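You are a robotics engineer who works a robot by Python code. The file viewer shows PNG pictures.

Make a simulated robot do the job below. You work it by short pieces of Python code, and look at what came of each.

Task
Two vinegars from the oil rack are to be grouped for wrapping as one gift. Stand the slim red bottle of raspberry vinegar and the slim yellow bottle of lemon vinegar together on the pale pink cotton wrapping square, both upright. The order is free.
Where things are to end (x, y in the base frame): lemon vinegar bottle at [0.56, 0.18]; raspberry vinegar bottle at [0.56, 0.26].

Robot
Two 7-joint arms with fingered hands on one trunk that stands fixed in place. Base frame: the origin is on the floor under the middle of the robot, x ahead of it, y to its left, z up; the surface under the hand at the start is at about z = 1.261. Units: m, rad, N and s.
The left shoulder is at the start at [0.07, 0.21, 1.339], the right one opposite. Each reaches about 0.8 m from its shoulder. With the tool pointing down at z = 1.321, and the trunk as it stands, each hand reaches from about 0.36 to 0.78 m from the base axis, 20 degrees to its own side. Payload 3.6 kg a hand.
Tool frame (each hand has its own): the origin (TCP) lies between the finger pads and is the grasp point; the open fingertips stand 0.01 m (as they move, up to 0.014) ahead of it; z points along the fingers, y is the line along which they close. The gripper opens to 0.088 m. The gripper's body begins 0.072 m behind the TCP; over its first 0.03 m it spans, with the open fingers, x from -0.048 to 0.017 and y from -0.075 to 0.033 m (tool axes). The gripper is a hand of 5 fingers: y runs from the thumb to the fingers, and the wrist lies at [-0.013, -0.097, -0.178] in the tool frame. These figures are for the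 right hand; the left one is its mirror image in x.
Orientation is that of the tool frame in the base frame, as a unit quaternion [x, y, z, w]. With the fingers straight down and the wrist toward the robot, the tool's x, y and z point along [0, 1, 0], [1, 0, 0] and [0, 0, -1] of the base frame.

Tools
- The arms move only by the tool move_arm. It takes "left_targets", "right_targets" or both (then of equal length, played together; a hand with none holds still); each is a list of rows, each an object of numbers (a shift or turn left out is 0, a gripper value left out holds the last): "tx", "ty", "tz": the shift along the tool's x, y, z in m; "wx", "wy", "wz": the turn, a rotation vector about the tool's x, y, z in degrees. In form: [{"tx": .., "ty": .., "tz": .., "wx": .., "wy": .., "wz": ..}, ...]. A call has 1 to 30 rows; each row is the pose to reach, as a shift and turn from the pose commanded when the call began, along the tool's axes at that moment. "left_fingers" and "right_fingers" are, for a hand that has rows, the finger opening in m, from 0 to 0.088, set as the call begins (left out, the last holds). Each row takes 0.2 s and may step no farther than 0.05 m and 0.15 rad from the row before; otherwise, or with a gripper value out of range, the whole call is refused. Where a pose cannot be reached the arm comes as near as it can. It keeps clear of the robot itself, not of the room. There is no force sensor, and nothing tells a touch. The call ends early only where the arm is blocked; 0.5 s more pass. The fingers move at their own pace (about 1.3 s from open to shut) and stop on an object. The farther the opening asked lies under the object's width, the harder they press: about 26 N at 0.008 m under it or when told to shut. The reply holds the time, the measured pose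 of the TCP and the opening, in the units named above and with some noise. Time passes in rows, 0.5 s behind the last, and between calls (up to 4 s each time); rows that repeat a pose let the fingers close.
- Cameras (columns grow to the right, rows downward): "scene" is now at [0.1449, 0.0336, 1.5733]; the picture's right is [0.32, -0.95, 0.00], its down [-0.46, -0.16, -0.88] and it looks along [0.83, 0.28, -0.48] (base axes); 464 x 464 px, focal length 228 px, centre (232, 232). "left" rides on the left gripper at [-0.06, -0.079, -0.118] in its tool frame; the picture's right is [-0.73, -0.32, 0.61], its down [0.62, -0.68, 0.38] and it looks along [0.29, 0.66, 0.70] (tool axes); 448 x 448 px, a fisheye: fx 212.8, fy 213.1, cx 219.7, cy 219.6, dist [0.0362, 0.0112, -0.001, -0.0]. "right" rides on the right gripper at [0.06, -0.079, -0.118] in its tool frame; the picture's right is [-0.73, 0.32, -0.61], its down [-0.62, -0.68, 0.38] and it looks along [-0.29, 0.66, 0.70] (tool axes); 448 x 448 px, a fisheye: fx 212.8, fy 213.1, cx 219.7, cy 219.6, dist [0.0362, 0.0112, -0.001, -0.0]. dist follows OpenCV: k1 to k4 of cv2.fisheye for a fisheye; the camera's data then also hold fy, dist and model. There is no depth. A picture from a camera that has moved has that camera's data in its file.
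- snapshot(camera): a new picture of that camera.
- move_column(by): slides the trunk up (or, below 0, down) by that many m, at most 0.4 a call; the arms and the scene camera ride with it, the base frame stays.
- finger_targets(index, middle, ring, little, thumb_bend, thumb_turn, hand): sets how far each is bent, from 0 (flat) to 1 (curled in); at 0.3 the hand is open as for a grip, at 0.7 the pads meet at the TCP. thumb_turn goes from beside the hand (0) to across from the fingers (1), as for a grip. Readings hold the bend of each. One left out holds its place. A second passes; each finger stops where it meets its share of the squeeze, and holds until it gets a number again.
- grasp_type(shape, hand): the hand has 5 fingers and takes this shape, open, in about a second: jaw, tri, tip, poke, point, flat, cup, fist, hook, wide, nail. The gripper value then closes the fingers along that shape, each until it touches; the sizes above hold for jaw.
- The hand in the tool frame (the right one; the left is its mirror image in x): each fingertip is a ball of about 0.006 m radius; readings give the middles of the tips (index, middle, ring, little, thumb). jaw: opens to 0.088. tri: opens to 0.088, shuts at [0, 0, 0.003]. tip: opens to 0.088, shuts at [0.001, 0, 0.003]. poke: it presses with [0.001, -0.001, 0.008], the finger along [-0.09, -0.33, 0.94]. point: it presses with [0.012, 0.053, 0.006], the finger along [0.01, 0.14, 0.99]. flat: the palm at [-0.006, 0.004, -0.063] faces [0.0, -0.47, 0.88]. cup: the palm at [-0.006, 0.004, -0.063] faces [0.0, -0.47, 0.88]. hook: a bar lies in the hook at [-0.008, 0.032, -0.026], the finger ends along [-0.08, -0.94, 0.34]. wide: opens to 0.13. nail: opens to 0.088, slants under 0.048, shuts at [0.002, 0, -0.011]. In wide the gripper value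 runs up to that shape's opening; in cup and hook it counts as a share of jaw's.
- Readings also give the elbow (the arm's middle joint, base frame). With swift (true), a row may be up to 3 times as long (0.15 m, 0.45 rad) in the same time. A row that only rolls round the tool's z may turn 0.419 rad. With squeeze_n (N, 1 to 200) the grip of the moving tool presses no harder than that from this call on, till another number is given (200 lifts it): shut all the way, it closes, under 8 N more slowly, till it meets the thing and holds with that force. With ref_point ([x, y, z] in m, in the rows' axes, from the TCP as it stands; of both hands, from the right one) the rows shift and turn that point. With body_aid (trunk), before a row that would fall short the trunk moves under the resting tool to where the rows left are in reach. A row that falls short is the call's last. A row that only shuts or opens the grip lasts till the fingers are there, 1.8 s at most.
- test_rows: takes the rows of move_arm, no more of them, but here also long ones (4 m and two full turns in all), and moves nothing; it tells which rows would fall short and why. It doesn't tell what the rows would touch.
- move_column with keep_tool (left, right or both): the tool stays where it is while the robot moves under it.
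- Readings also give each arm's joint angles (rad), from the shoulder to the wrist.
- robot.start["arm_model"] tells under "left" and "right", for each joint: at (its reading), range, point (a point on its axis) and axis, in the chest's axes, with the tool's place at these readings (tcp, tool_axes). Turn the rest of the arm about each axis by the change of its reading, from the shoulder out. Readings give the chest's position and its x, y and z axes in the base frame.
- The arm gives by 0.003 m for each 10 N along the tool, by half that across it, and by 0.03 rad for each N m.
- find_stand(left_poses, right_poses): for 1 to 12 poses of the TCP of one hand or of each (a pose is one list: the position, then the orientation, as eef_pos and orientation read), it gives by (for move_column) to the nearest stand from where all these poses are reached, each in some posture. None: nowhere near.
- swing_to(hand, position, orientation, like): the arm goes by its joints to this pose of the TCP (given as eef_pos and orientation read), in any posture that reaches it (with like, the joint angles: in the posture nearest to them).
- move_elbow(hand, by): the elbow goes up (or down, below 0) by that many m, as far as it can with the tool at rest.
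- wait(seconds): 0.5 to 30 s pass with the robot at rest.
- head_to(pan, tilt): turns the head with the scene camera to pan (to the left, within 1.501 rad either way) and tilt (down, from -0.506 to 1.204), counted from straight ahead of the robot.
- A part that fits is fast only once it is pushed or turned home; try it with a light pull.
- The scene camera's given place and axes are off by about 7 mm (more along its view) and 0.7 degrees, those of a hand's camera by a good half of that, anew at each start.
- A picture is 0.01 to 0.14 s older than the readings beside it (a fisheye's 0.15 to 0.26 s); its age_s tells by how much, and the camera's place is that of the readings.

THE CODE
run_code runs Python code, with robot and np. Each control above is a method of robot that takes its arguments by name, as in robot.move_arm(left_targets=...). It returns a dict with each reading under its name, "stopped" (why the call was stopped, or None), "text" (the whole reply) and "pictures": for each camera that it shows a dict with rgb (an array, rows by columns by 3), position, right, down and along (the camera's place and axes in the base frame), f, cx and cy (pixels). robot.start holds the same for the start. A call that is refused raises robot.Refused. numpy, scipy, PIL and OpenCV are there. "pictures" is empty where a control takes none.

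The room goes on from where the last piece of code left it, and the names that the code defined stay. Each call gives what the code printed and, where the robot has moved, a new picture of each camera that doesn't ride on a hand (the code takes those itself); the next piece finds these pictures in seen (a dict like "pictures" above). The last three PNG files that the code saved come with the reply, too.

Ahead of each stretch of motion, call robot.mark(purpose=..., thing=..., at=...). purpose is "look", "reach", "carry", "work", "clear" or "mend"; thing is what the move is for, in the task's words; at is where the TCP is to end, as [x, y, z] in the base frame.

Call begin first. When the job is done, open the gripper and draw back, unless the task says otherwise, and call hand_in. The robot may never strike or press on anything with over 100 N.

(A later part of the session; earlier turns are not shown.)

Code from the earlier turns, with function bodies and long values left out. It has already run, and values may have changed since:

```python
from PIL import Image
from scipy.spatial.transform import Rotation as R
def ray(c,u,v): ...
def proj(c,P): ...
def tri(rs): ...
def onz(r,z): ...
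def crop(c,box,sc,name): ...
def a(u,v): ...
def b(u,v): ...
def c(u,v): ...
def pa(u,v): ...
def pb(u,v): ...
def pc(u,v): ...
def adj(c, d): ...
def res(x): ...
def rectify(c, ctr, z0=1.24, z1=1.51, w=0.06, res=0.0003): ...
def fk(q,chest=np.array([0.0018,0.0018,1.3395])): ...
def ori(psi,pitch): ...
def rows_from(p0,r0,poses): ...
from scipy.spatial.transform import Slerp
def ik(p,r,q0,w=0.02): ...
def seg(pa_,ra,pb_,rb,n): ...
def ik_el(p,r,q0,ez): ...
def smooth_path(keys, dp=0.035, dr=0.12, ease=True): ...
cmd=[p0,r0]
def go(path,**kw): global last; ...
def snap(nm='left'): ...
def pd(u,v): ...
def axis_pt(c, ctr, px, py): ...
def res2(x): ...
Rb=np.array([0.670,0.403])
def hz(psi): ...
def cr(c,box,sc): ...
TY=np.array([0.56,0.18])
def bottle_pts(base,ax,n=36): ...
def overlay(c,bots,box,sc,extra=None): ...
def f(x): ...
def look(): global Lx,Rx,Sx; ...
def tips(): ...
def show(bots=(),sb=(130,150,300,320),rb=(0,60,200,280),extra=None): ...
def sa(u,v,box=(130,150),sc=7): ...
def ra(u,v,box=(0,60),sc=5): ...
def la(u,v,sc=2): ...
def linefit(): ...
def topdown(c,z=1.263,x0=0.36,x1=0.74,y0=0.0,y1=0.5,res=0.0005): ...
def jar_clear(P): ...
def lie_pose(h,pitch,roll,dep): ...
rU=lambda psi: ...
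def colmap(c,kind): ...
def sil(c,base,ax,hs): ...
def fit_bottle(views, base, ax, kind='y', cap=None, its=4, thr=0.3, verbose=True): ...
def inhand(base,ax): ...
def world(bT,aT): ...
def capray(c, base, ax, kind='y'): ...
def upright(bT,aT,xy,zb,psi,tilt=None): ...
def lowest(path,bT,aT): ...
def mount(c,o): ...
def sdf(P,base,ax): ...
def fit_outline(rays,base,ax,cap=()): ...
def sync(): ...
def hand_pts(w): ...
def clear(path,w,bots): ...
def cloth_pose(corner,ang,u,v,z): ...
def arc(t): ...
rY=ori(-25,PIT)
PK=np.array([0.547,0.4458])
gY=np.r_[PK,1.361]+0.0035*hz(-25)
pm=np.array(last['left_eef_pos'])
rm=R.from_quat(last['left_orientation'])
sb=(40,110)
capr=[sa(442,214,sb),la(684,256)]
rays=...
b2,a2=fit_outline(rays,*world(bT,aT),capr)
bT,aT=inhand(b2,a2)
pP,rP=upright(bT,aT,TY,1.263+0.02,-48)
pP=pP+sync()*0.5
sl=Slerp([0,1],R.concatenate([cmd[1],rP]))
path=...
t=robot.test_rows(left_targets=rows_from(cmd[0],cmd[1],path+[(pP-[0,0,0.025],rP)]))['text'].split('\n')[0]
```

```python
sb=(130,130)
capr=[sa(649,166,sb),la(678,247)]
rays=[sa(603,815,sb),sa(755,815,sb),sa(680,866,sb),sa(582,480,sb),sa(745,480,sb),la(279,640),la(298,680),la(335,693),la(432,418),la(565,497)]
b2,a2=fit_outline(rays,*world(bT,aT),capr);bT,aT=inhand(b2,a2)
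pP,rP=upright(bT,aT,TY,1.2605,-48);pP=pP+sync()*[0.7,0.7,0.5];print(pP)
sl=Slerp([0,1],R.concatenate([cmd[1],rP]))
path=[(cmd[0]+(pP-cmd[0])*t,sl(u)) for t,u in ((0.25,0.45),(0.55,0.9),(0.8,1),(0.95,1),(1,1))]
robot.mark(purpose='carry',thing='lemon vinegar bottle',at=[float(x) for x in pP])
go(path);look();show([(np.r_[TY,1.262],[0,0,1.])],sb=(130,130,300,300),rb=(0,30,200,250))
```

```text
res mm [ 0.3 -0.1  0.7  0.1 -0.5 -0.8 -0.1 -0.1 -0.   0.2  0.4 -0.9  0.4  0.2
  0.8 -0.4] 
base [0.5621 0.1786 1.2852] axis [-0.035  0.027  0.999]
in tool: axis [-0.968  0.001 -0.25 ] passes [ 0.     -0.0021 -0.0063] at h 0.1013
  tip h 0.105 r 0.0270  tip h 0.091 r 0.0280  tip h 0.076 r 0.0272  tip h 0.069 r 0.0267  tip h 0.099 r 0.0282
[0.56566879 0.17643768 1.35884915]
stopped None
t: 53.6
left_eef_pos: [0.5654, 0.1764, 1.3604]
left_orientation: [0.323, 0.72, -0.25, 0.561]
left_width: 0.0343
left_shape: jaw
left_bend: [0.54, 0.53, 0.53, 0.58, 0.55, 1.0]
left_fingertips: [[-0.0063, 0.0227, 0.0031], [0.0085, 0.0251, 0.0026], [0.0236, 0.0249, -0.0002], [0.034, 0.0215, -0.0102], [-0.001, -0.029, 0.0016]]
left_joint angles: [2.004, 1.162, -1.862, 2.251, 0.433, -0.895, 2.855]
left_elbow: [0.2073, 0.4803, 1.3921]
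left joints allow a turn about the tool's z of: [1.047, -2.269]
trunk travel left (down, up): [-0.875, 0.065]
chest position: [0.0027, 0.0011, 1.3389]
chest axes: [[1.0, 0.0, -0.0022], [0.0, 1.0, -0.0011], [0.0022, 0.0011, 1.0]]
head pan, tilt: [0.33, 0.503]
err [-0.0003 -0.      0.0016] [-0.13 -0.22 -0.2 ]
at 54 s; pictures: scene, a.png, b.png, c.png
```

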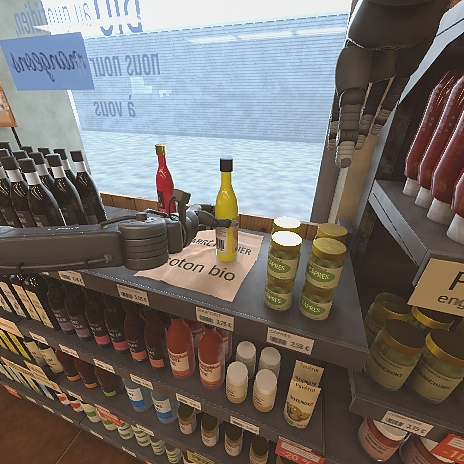

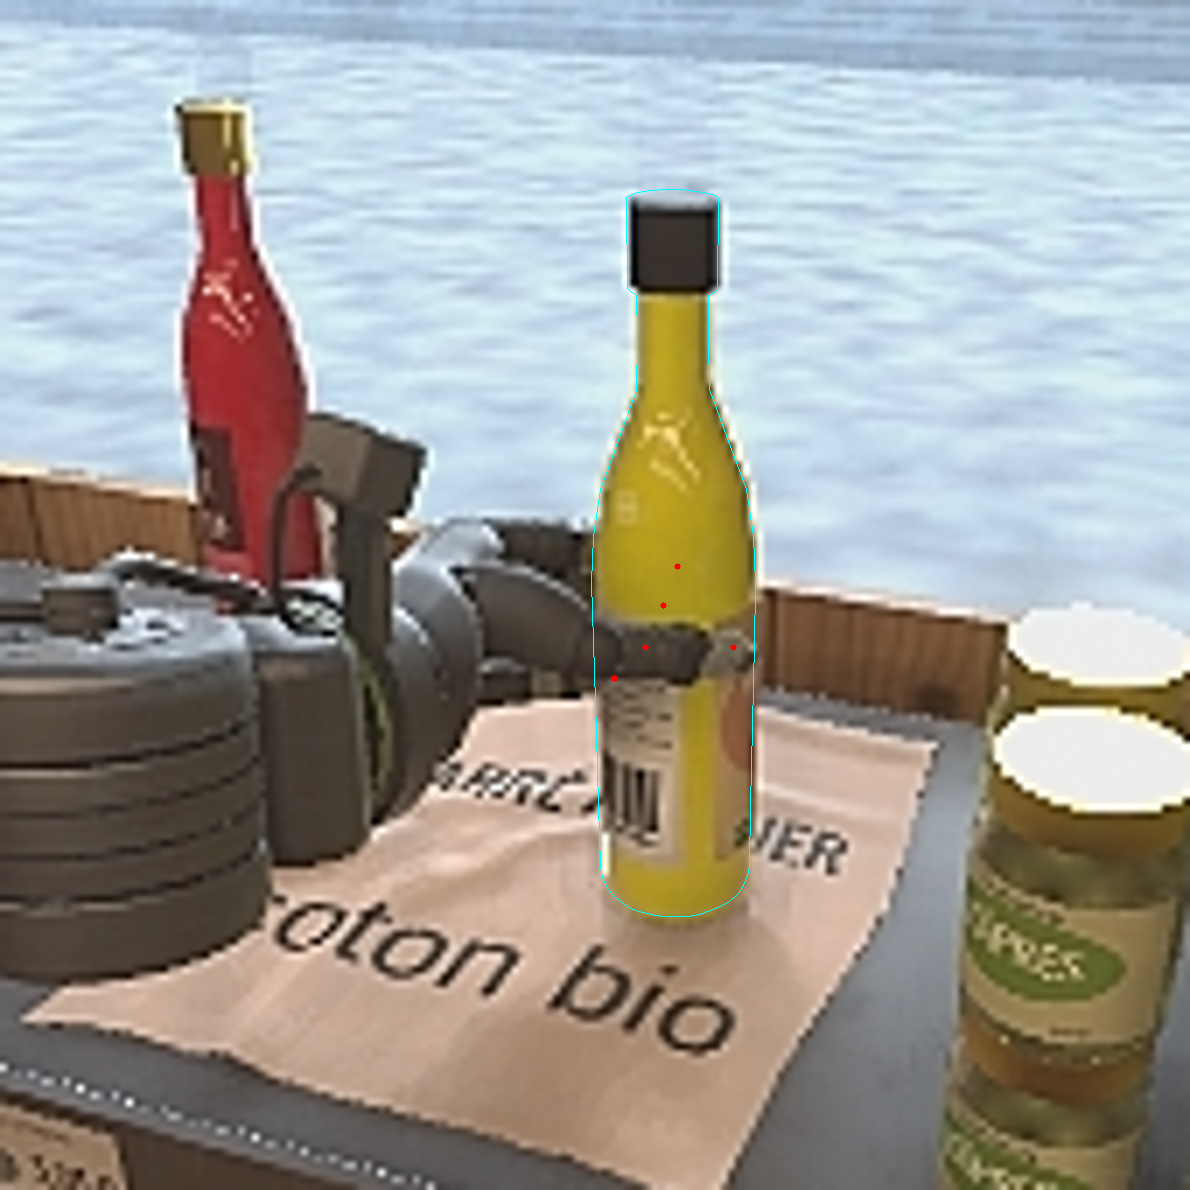

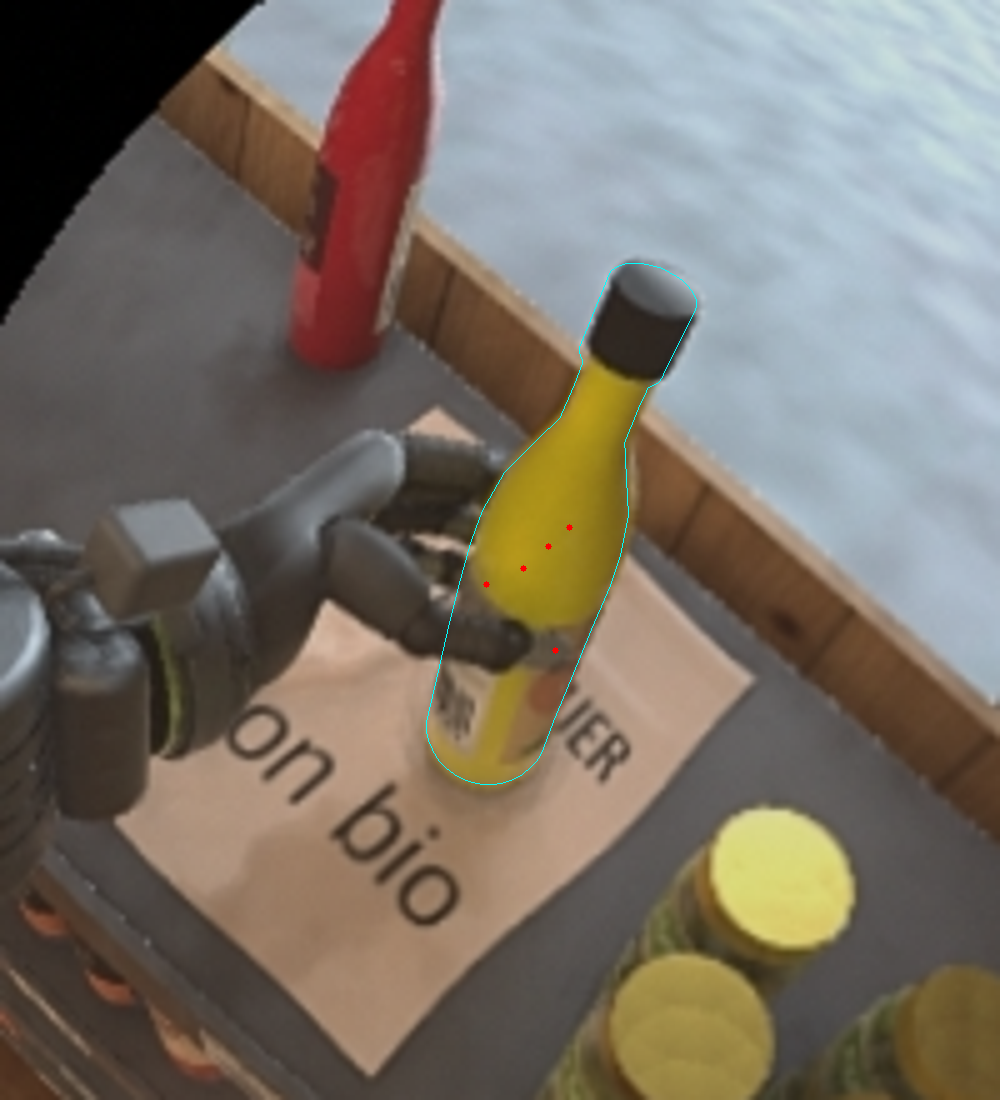

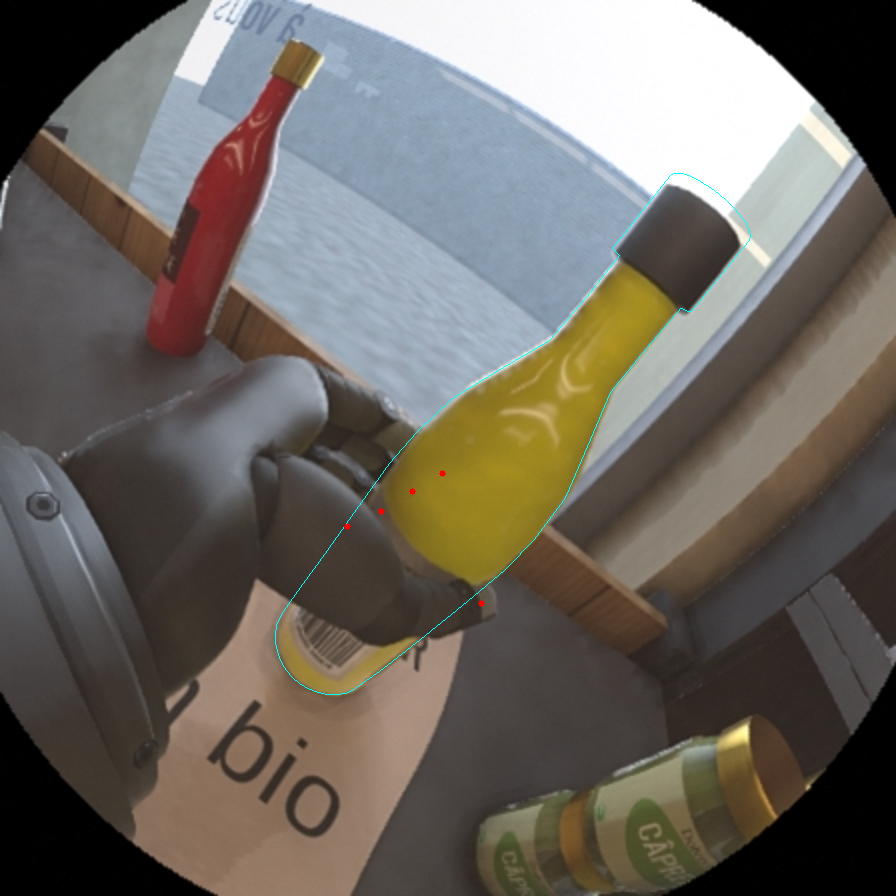

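```python
rR=ori(-23,9);gR=np.r_[Rb,1.361]+0.002*hz(-23);preR=gR-0.068*hz(-23)+[0,-0.002,0.006]
c0=cmd[0].copy()
path=smooth_path([(c0,cmd[1]),(c0-0.05*hz(-48)+[0,0,0.005],cmd[1]),(np.array([0.535,0.315,1.37]),ori(-36,12)),(preR,rR)],dp=0.034)
print(len(path),clear(path,0.08,{'Y':TY,'R':Rb}))
t=robot.test_rows(left_targets=rows_from(cmd[0],cmd[1],path+[(gR,rR)]))['text'].split('\n')[0];print(t)
robot.mark(purpose='clear',thing='lemon vinegar bottle',at=[float(x) for x in c0-0.05*hz(-48)])
go([(cmd[0],cmd[1])],left_fingers=0.08)
look();show([(np.r_[TY,1.262],[0,0,1.])],sb=(130,130,300,300),rb=(0,30,200,250))
```

```text
10 {'Y': (0.014, 0), 'R': (0.042, 8), 'dark': (0.062, 9), 'jars': (0.068, 0), 'shelf': (0.061, 0), 'rail': (0.099, 9)}
every row is in reach
stopped None
t: 55.1
left_eef_pos: [0.5666, 0.1758, 1.3592]
left_orientation: [0.322, 0.721, -0.251, 0.56]
left_width: 0.0808
left_shape: jaw
left_bend: [0.33, 0.34, 0.34, 0.37, 0.33, 0.98]
left_fingertips: [[-0.0051, 0.0464, 0.0023], [0.0089, 0.0463, 0.0028], [0.0229, 0.0461, 0.0003], [0.0352, 0.0416, -0.0127], [-0.0004, -0.0469, 0.0024]]
left_joint angles: [2.002, 1.162, -1.862, 2.25, 0.435, -0.895, 2.855]
left_elbow: [0.2077, 0.4824, 1.3934]
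left joints allow a turn about the tool's z of: [1.047, -2.269]
trunk travel left (down, up): [-0.875, 0.065]
chest position: [0.0024, 0.001, 1.3388]
chest axes: [[1.0, 0.0, -0.002], [0.0, 1.0, -0.001], [0.002, 0.001, 1.0]]
head pan, tilt: [0.33, 0.503]
err [ 0.0009 -0.0006  0.0004] [-0.21 -0.   -0.17]
at 55 s; pictures: scene, a.png, b.png, c.png
```

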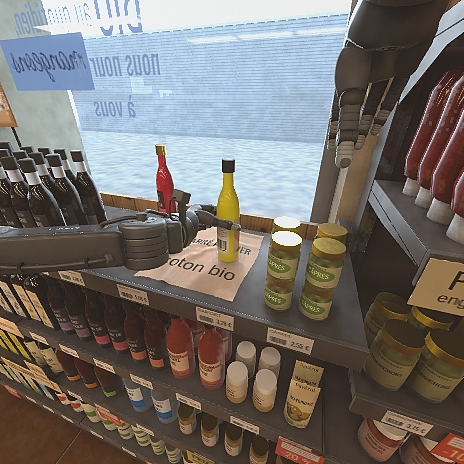

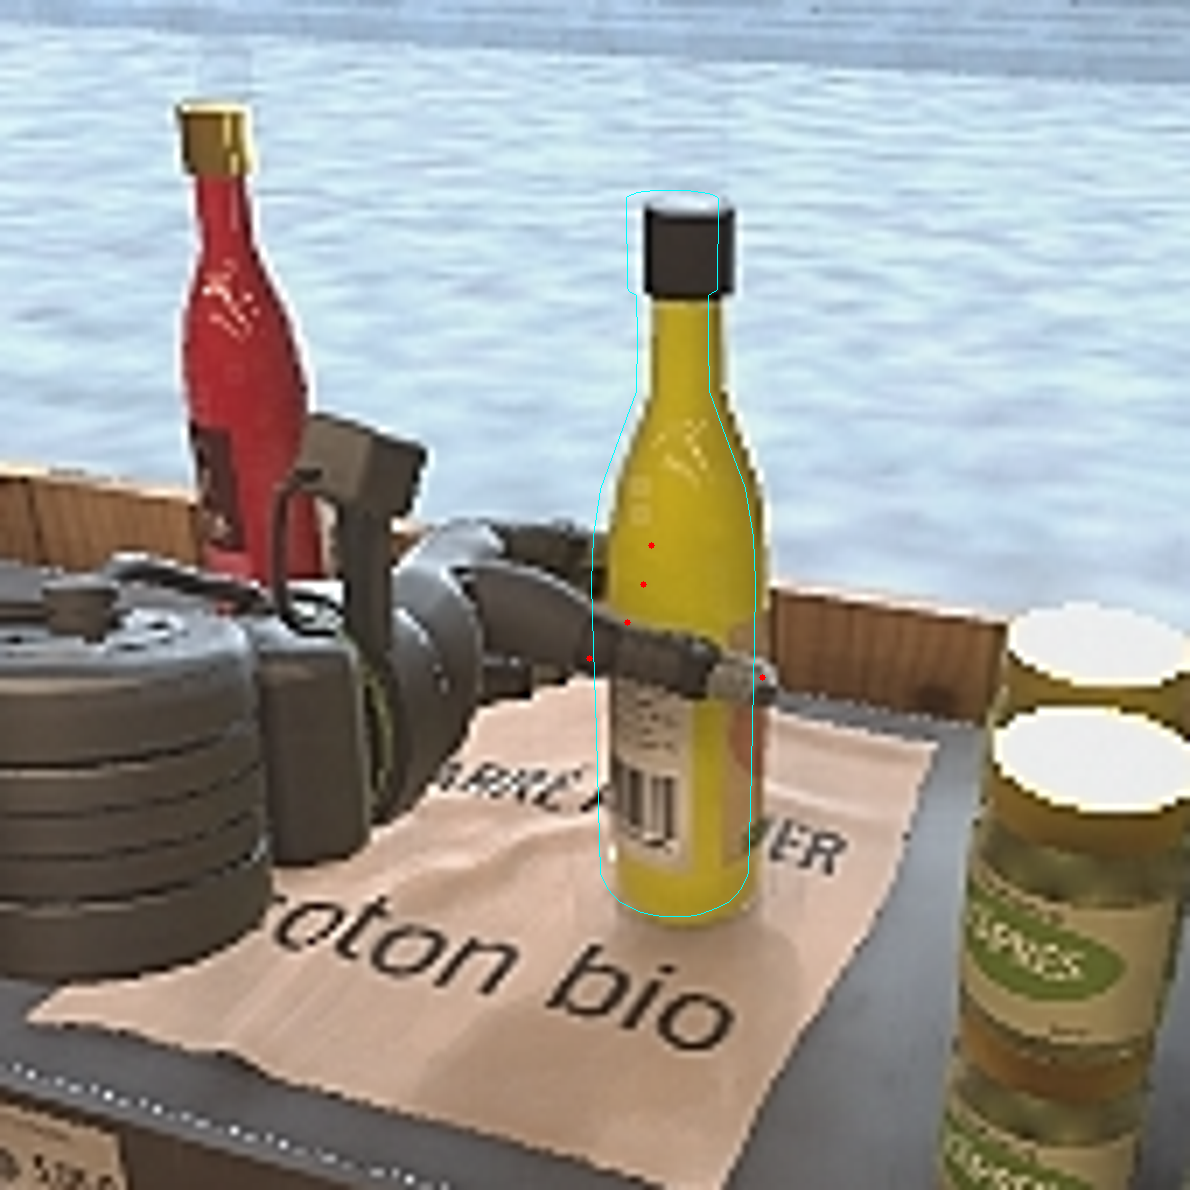

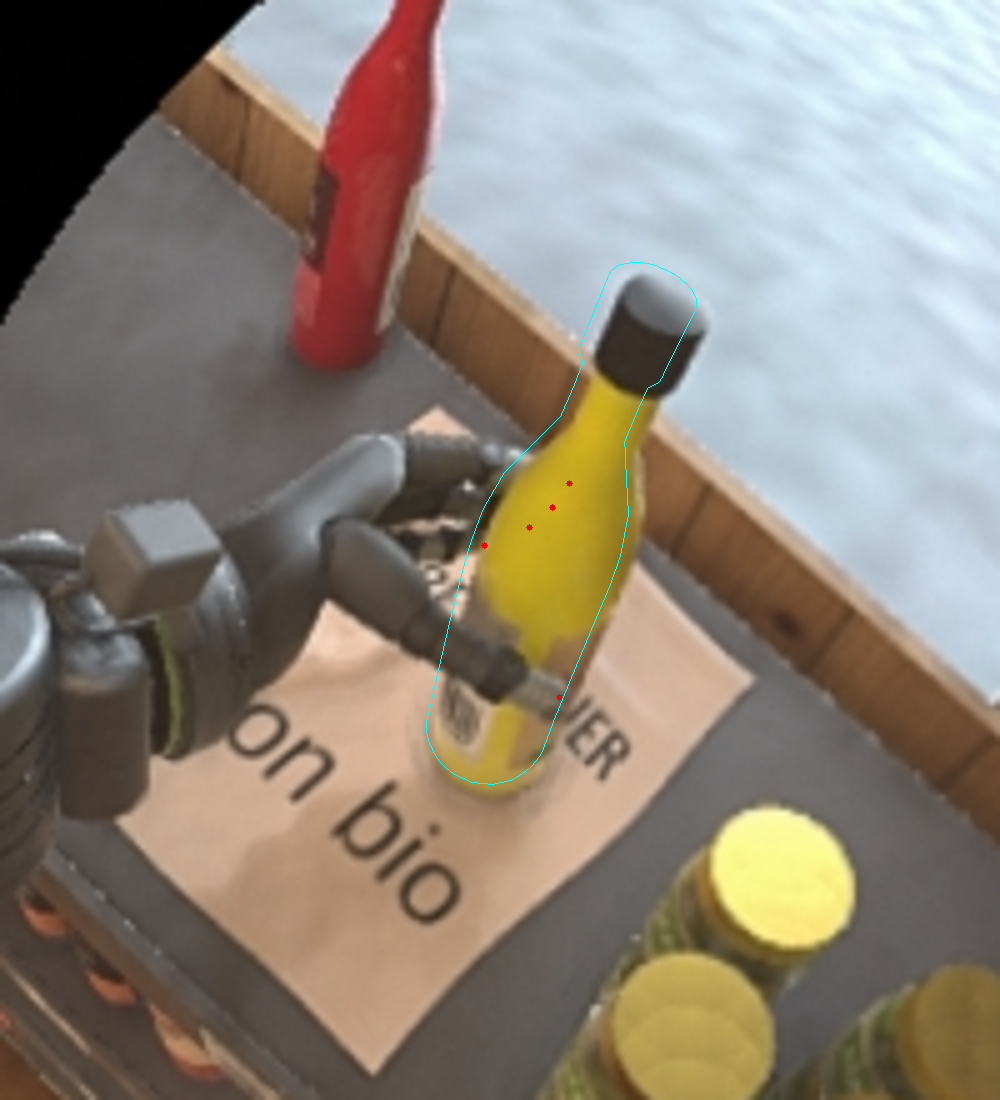

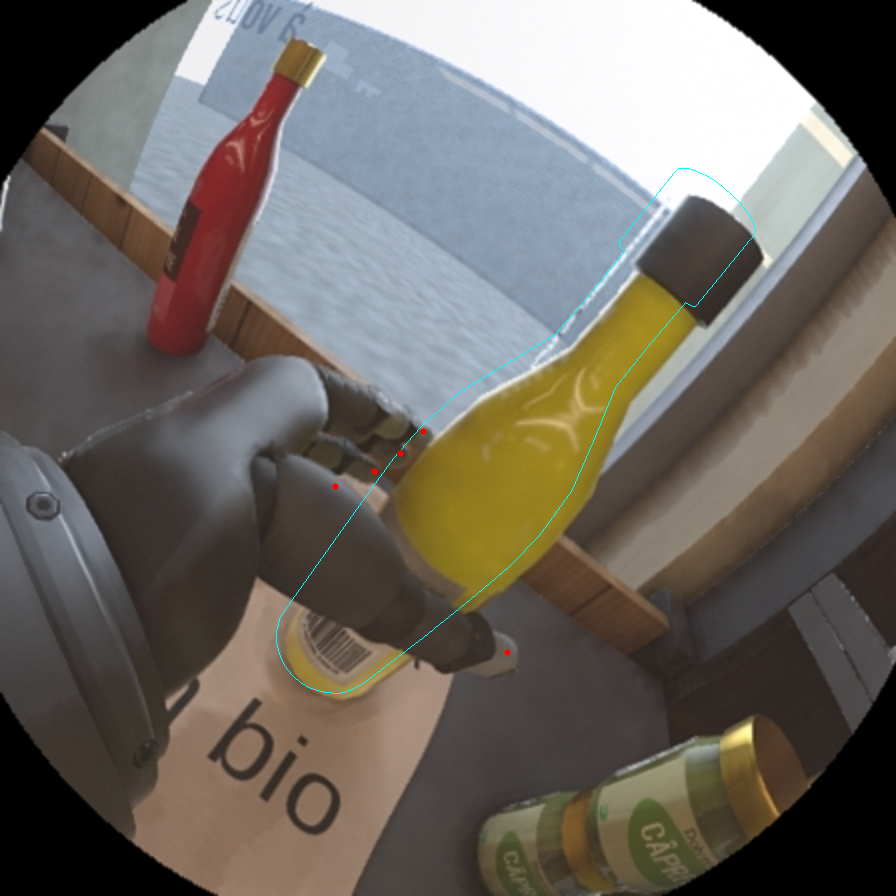

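```python
YF=np.array([0.561,0.1757])
print(clear(path,0.08,{'Y':YF,'R':Rb}))
robot.mark(purpose='reach',thing='raspberry vinegar bottle',at=[float(x) for x in preR])
go(path)
look();show([(np.r_[YF,1.261],[0,0,1.]),(np.r_[Rb,1.261],[0,0,1.])],sb=(110,130,300,320),rb=(0,0,200,250))
Image.fromarray(np.hstack([rectify(Sx,YF,z0=1.23),rectify(Rx,YF,z0=1.23),rectify(Sx,Rb,z0=1.23),rectify(Lx,Rb,z0=1.23)])).save('b.png')
```

```text
{'Y': (0.015, 0), 'R': (0.042, 8), 'dark': (0.062, 9), 'jars': (0.068, 0), 'shelf': (0.061, 0), 'rail': (0.099, 9)}
stopped None
t: 57.7
left_eef_pos: [0.6077, 0.4276, 1.3652]
left_orientation: [0.152, 0.747, -0.13, 0.635]
left_width: 0.0808
left_shape: jaw
left_bend: [0.33, 0.34, 0.34, 0.37, 0.33, 0.98]
left_fingertips: [[-0.0051, 0.0464, 0.0023], [0.0089, 0.0463, 0.0028], [0.0237, 0.0474, 0.0001], [0.0352, 0.0416, -0.0127], [-0.0004, -0.0469, 0.0024]]
left_joint angles: [1.915, 1.45, -1.812, 1.922, 0.353, -0.745, 2.782]
left_elbow: [0.1332, 0.5106, 1.3581]
left joints allow a turn about the tool's z of: [0.524, -2.443]
trunk travel left (down, up): [-0.875, 0.065]
chest position: [0.0024, 0.0021, 1.3432]
chest axes: [[1.0, 0.0, -0.0018], [0.0, 1.0, -0.0014], [0.0018, 0.0014, 1.0]]
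head pan, tilt: [0.33, 0.503]
err [-0.0015  0.0008 -0.0018] [ 0.04  0.26 -0.06]
at 58 s; pictures: scene, a.png, c.png, b.png
```

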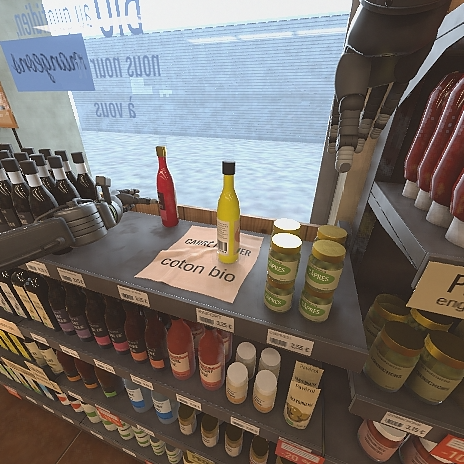

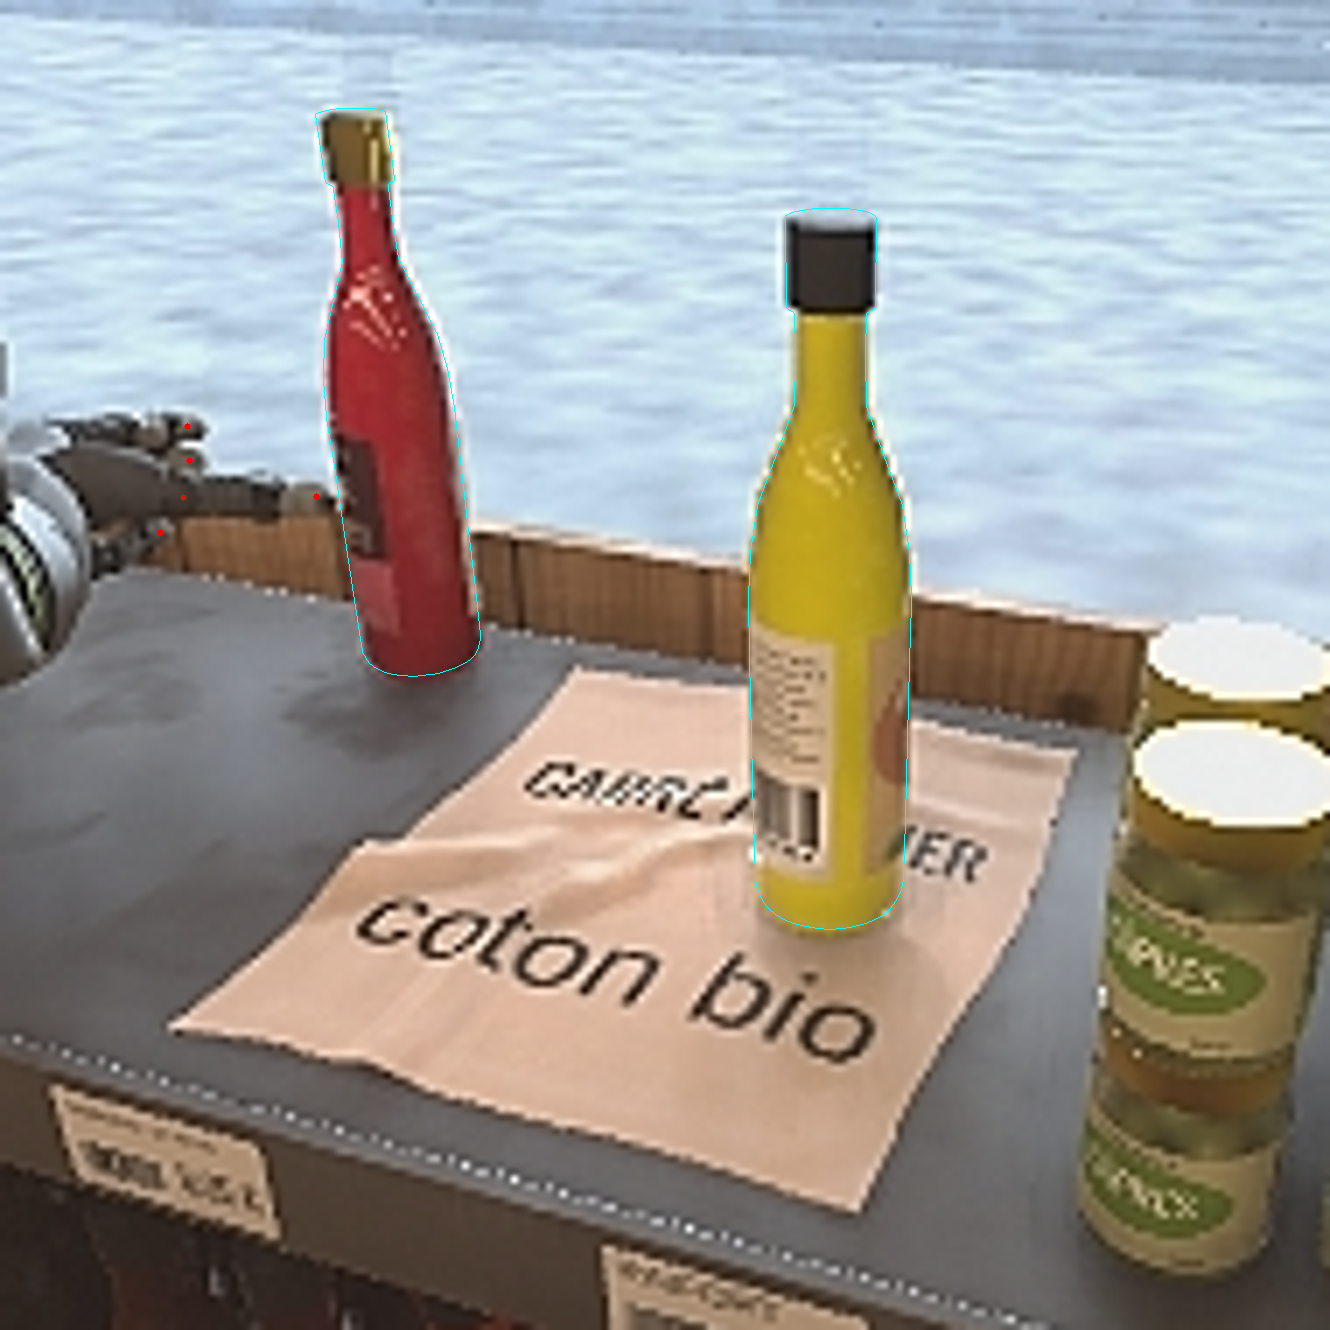

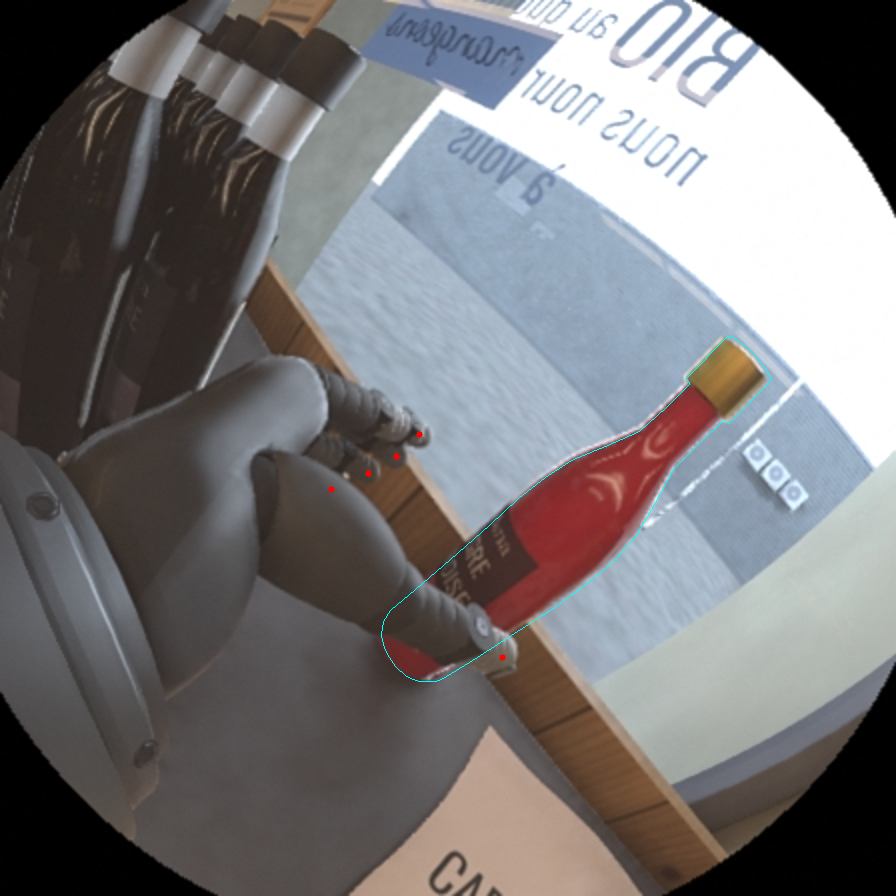

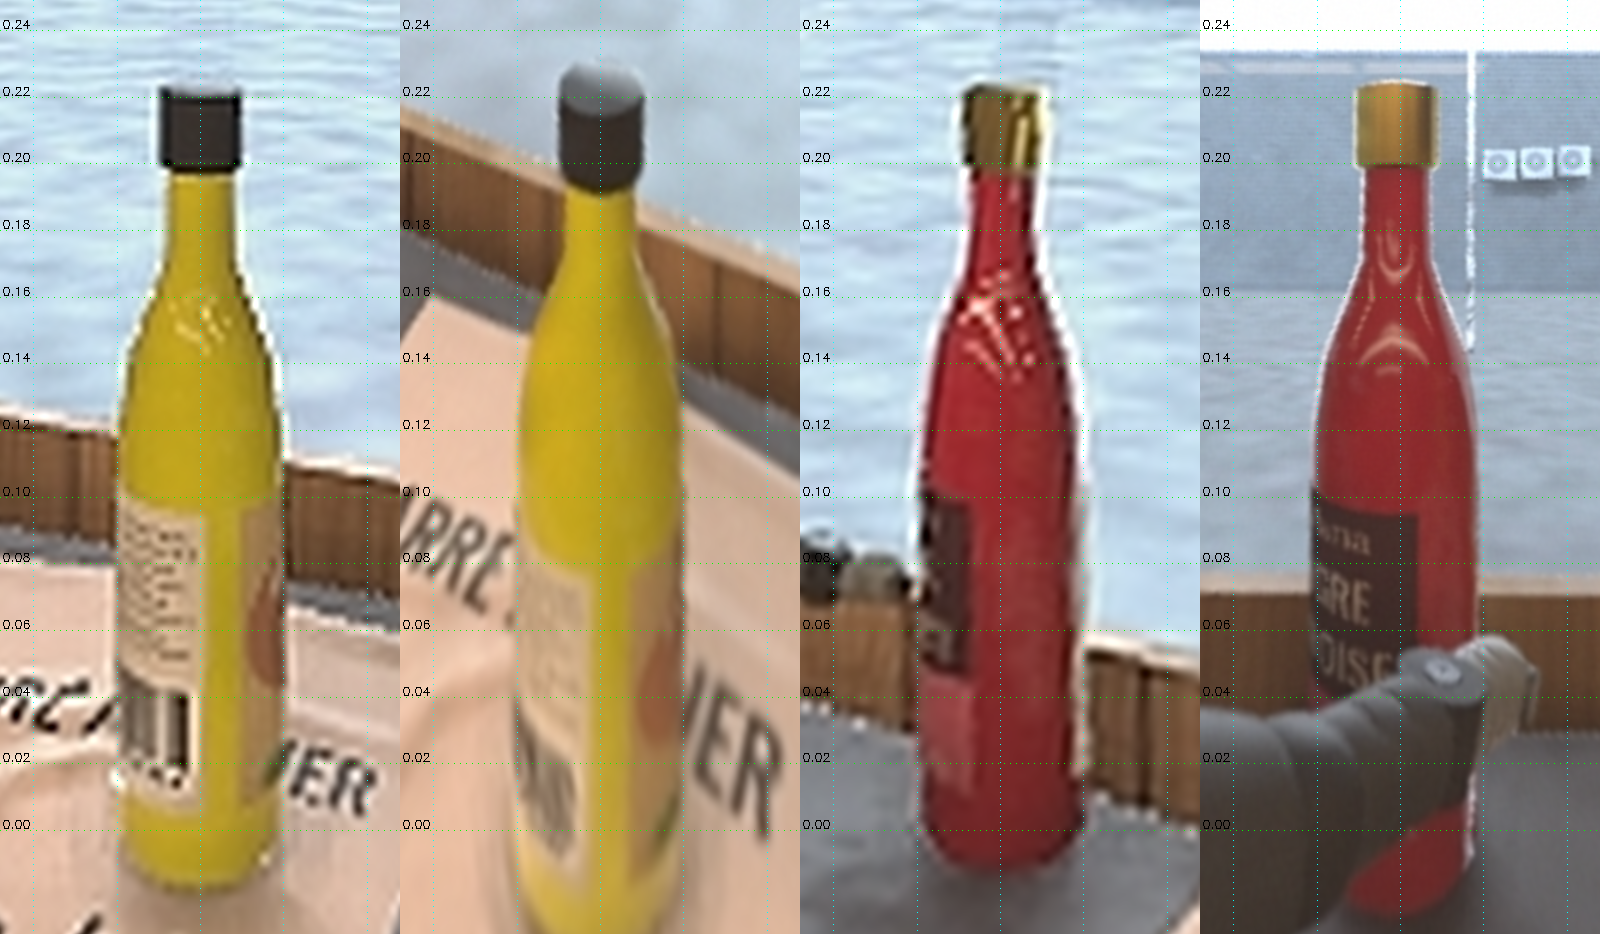

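```python
Rb=np.array([0.6715,0.404])
gR=np.r_[Rb,1.361]+0.0035*hz(-23)+np.array([0.001,0,0.001])
path=smooth_path([(cmd[0],cmd[1]),(gR,rR)],dp=0.022);print(clear(path,0.08,{'R':Rb}))
robot.mark(purpose='reach',thing='raspberry vinegar bottle',at=[float(x) for x in gR])
go(path)
go([(gR,rR)]*3,left_fingers=0.0)
look();show([(np.r_[Rb,1.261],[0,0,1.])],sb=(80,110,250,280),rb=(0,0,150,200))
```

```text
{'R': (0.009, 4), 'dark': (0.064, 0), 'jars': (0.252, 4), 'shelf': (0.061, 4), 'rail': (0.038, 4)}
stopped None
t: 59.1
left_eef_pos: [0.6761, 0.4013, 1.3597]
left_orientation: [0.15, 0.747, -0.131, 0.635]
left_width: 0.0808
left_shape: jaw
left_bend: [0.33, 0.34, 0.34, 0.37, 0.33, 0.98]
left_fingertips: [[-0.0051, 0.0464, 0.0023], [0.0089, 0.0463, 0.0028], [0.0237, 0.0474, 0.0001], [0.0352, 0.0416, -0.0127], [-0.0004, -0.0469, 0.0024]]
left_joint angles: [1.88, 1.215, -1.84, 1.703, 0.309, -0.737, 2.89]
left_elbow: [0.2015, 0.4878, 1.373]
left joints allow a turn about the tool's z of: [0.873, -2.443]
trunk travel left (down, up): [-0.875, 0.065]
chest position: [0.0031, 0.0011, 1.3398]
chest axes: [[1.0, 0.0, -0.0023], [0.0, 1.0, -0.0013], [0.0023, 0.0013, 1.0]]
head pan, tilt: [0.33, 0.503]
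err [ 0.0004 -0.0013 -0.0023] [-0.19  0.31  0.04]
stopped None
t: 62.2
left_eef_pos: [0.6774, 0.4029, 1.3619]
left_orientation: [0.152, 0.748, -0.128, 0.633]
left_width: 0.035
left_shape: jaw
left_bend: [0.55, 0.54, 0.53, 0.56, 0.55, 1.0]
left_fingertips: [[-0.0049, 0.0231, 0.0034], [0.0101, 0.0237, 0.0028], [0.0231, 0.0253, 0.0003], [0.0363, 0.0223, -0.0099], [0.0002, -0.0278, 0.002]]
left_joint angles: [1.881, 1.213, -1.84, 1.702, 0.309, -0.737, 2.887]
left_elbow: [0.2015, 0.4878, 1.373]
left joints allow a turn about the tool's z of: [0.873, -2.443]
trunk travel left (down, up): [-0.875, 0.065]
chest position: [0.0034, 0.0011, 1.3398]
chest axes: [[1.0, 0.0, -0.0026], [0.0, 1.0, -0.0014], [0.0026, 0.0014, 1.0]]
head pan, tilt: [0.33, 0.503]
err [ 0.0017  0.0003 -0.0001] [0.26 0.47 0.07]
at 62 s; pictures: scene, a.png, b.png, c.png
```

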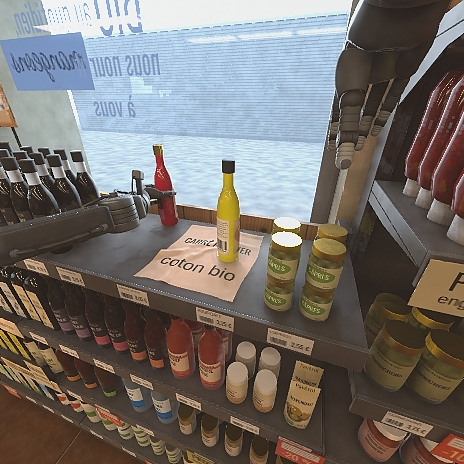

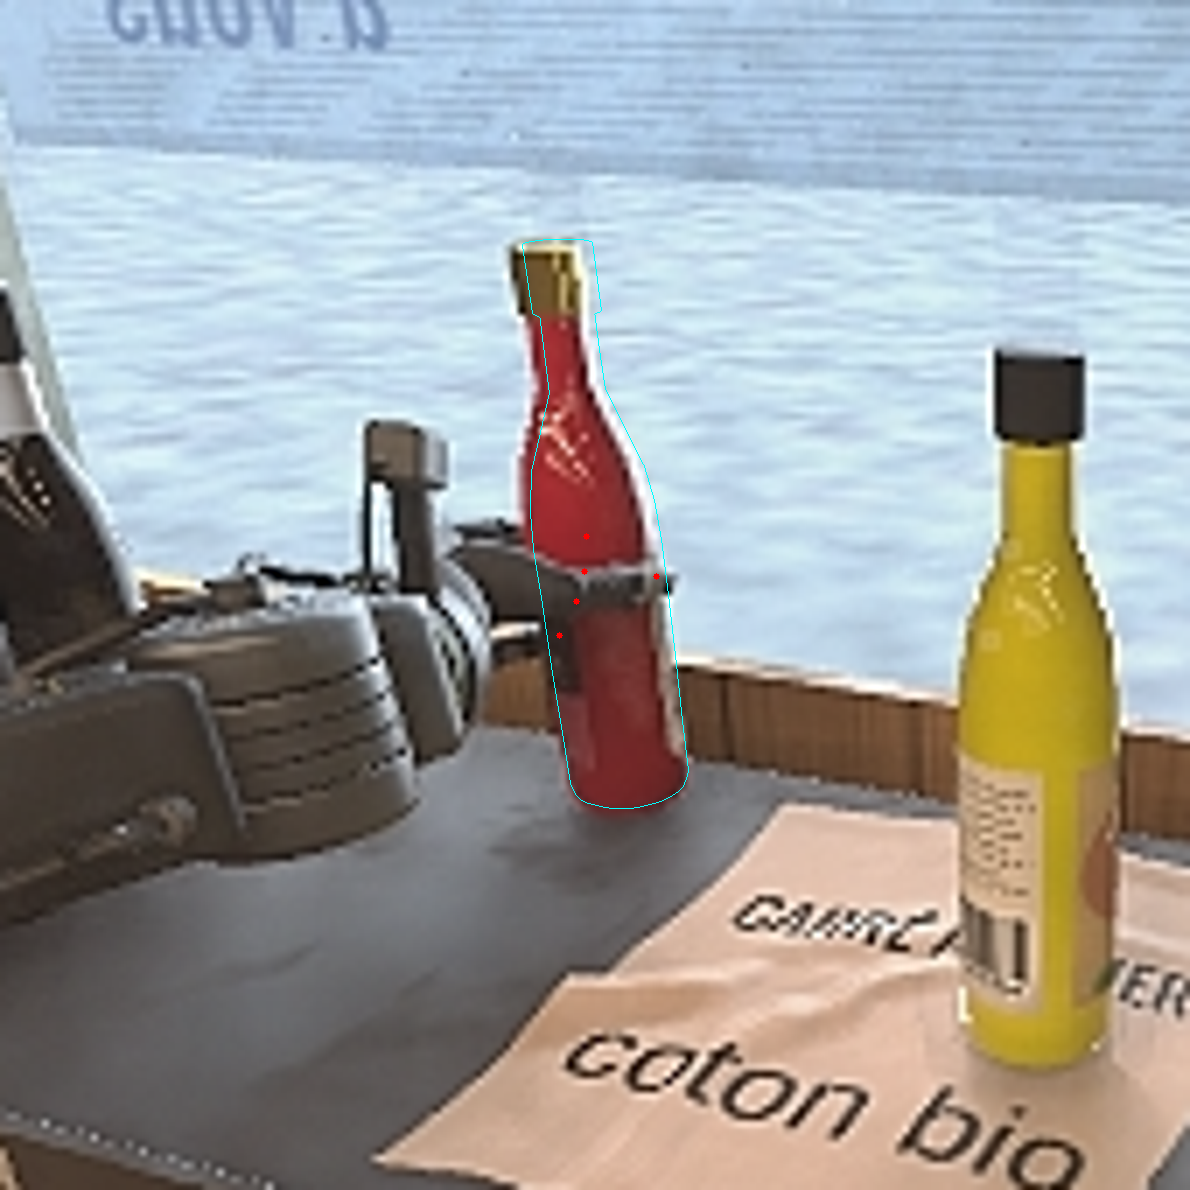

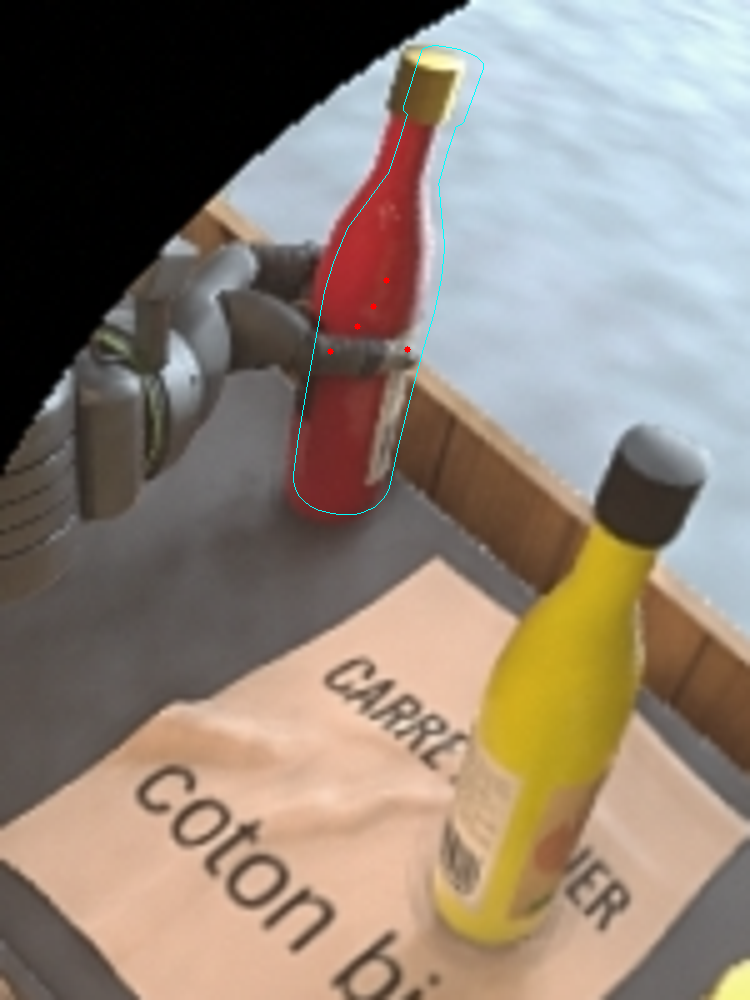

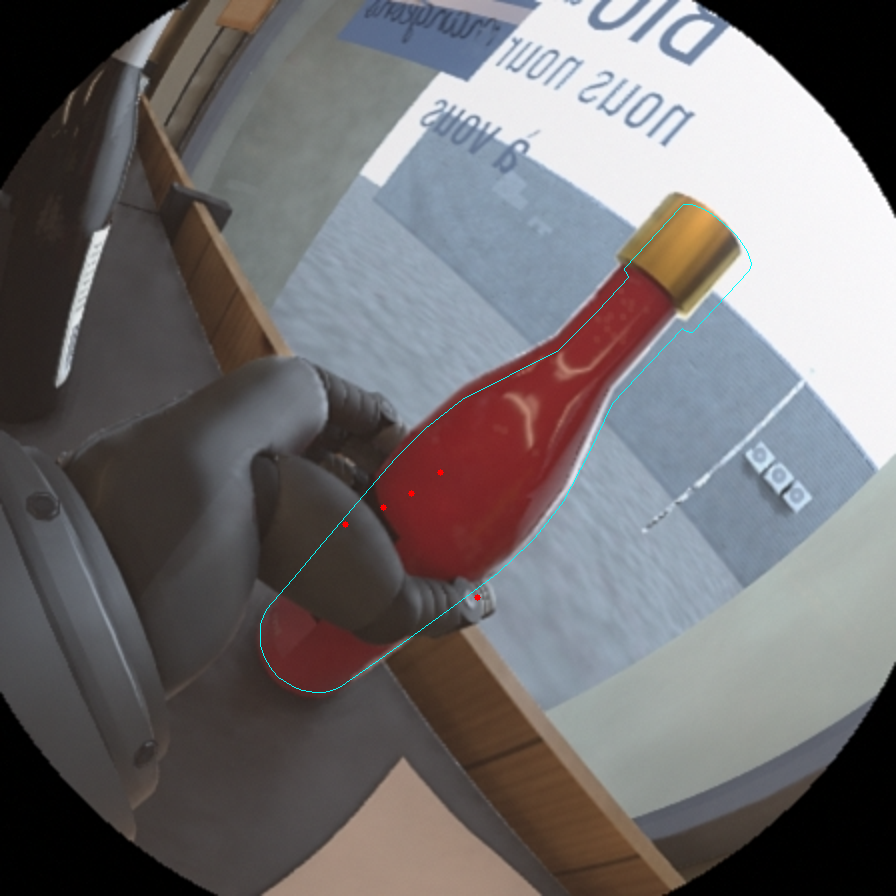

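```python
pm=np.array(last['left_eef_pos']);rm=R.from_quat(last['left_orientation'])
bT,aT=rm.inv().apply(np.array([0.6695,0.403,1.2605])-pm),rm.inv().apply([-0.03,0.025,1.]);aT/=np.linalg.norm(aT)
robot.mark(purpose='carry',thing='raspberry vinegar bottle',at=[0.564,0.255,1.361])
go([(gR+[-d*d*4,0,d],rR) for d in (0.005,0.016,0.028,0.036)])
look();show([world(bT,aT)],sb=(80,110,250,280),rb=(0,0,150,200))
```

```text
stopped None
t: 64.3
left_eef_pos: [0.6707, 0.4008, 1.3981]
left_orientation: [0.151, 0.745, -0.13, 0.636]
left_width: 0.0291
left_shape: jaw
left_bend: [0.63, 0.62, 0.58, 0.57, 0.52, 1.0]
left_fingertips: [[-0.0052, 0.0154, 0.0019], [0.0078, 0.0157, 0.0015], [0.0222, 0.0191, 0.0009], [0.0363, 0.0223, -0.0099], [-0.0002, -0.0206, 0.0014]]
left_joint angles: [1.93, 1.218, -1.768, 1.709, 0.45, -0.777, 2.737]
left_elbow: [0.1966, 0.487, 1.3776]
left joints allow a turn about the tool's z of: [0.873, -2.269]
trunk travel left (down, up): [-0.875, 0.065]
chest position: [0.0034, 0.0029, 1.3358]
chest axes: [[1.0, 0.0, -0.003], [0.0, 1.0, -0.0019], [0.003, 0.0019, 1.0]]
head pan, tilt: [0.33, 0.503]
err [ 0.0002 -0.0018  0.0001] [-0.08  0.04  0.  ]
at 64 s; pictures: scene, a.png, b.png, c.png
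```

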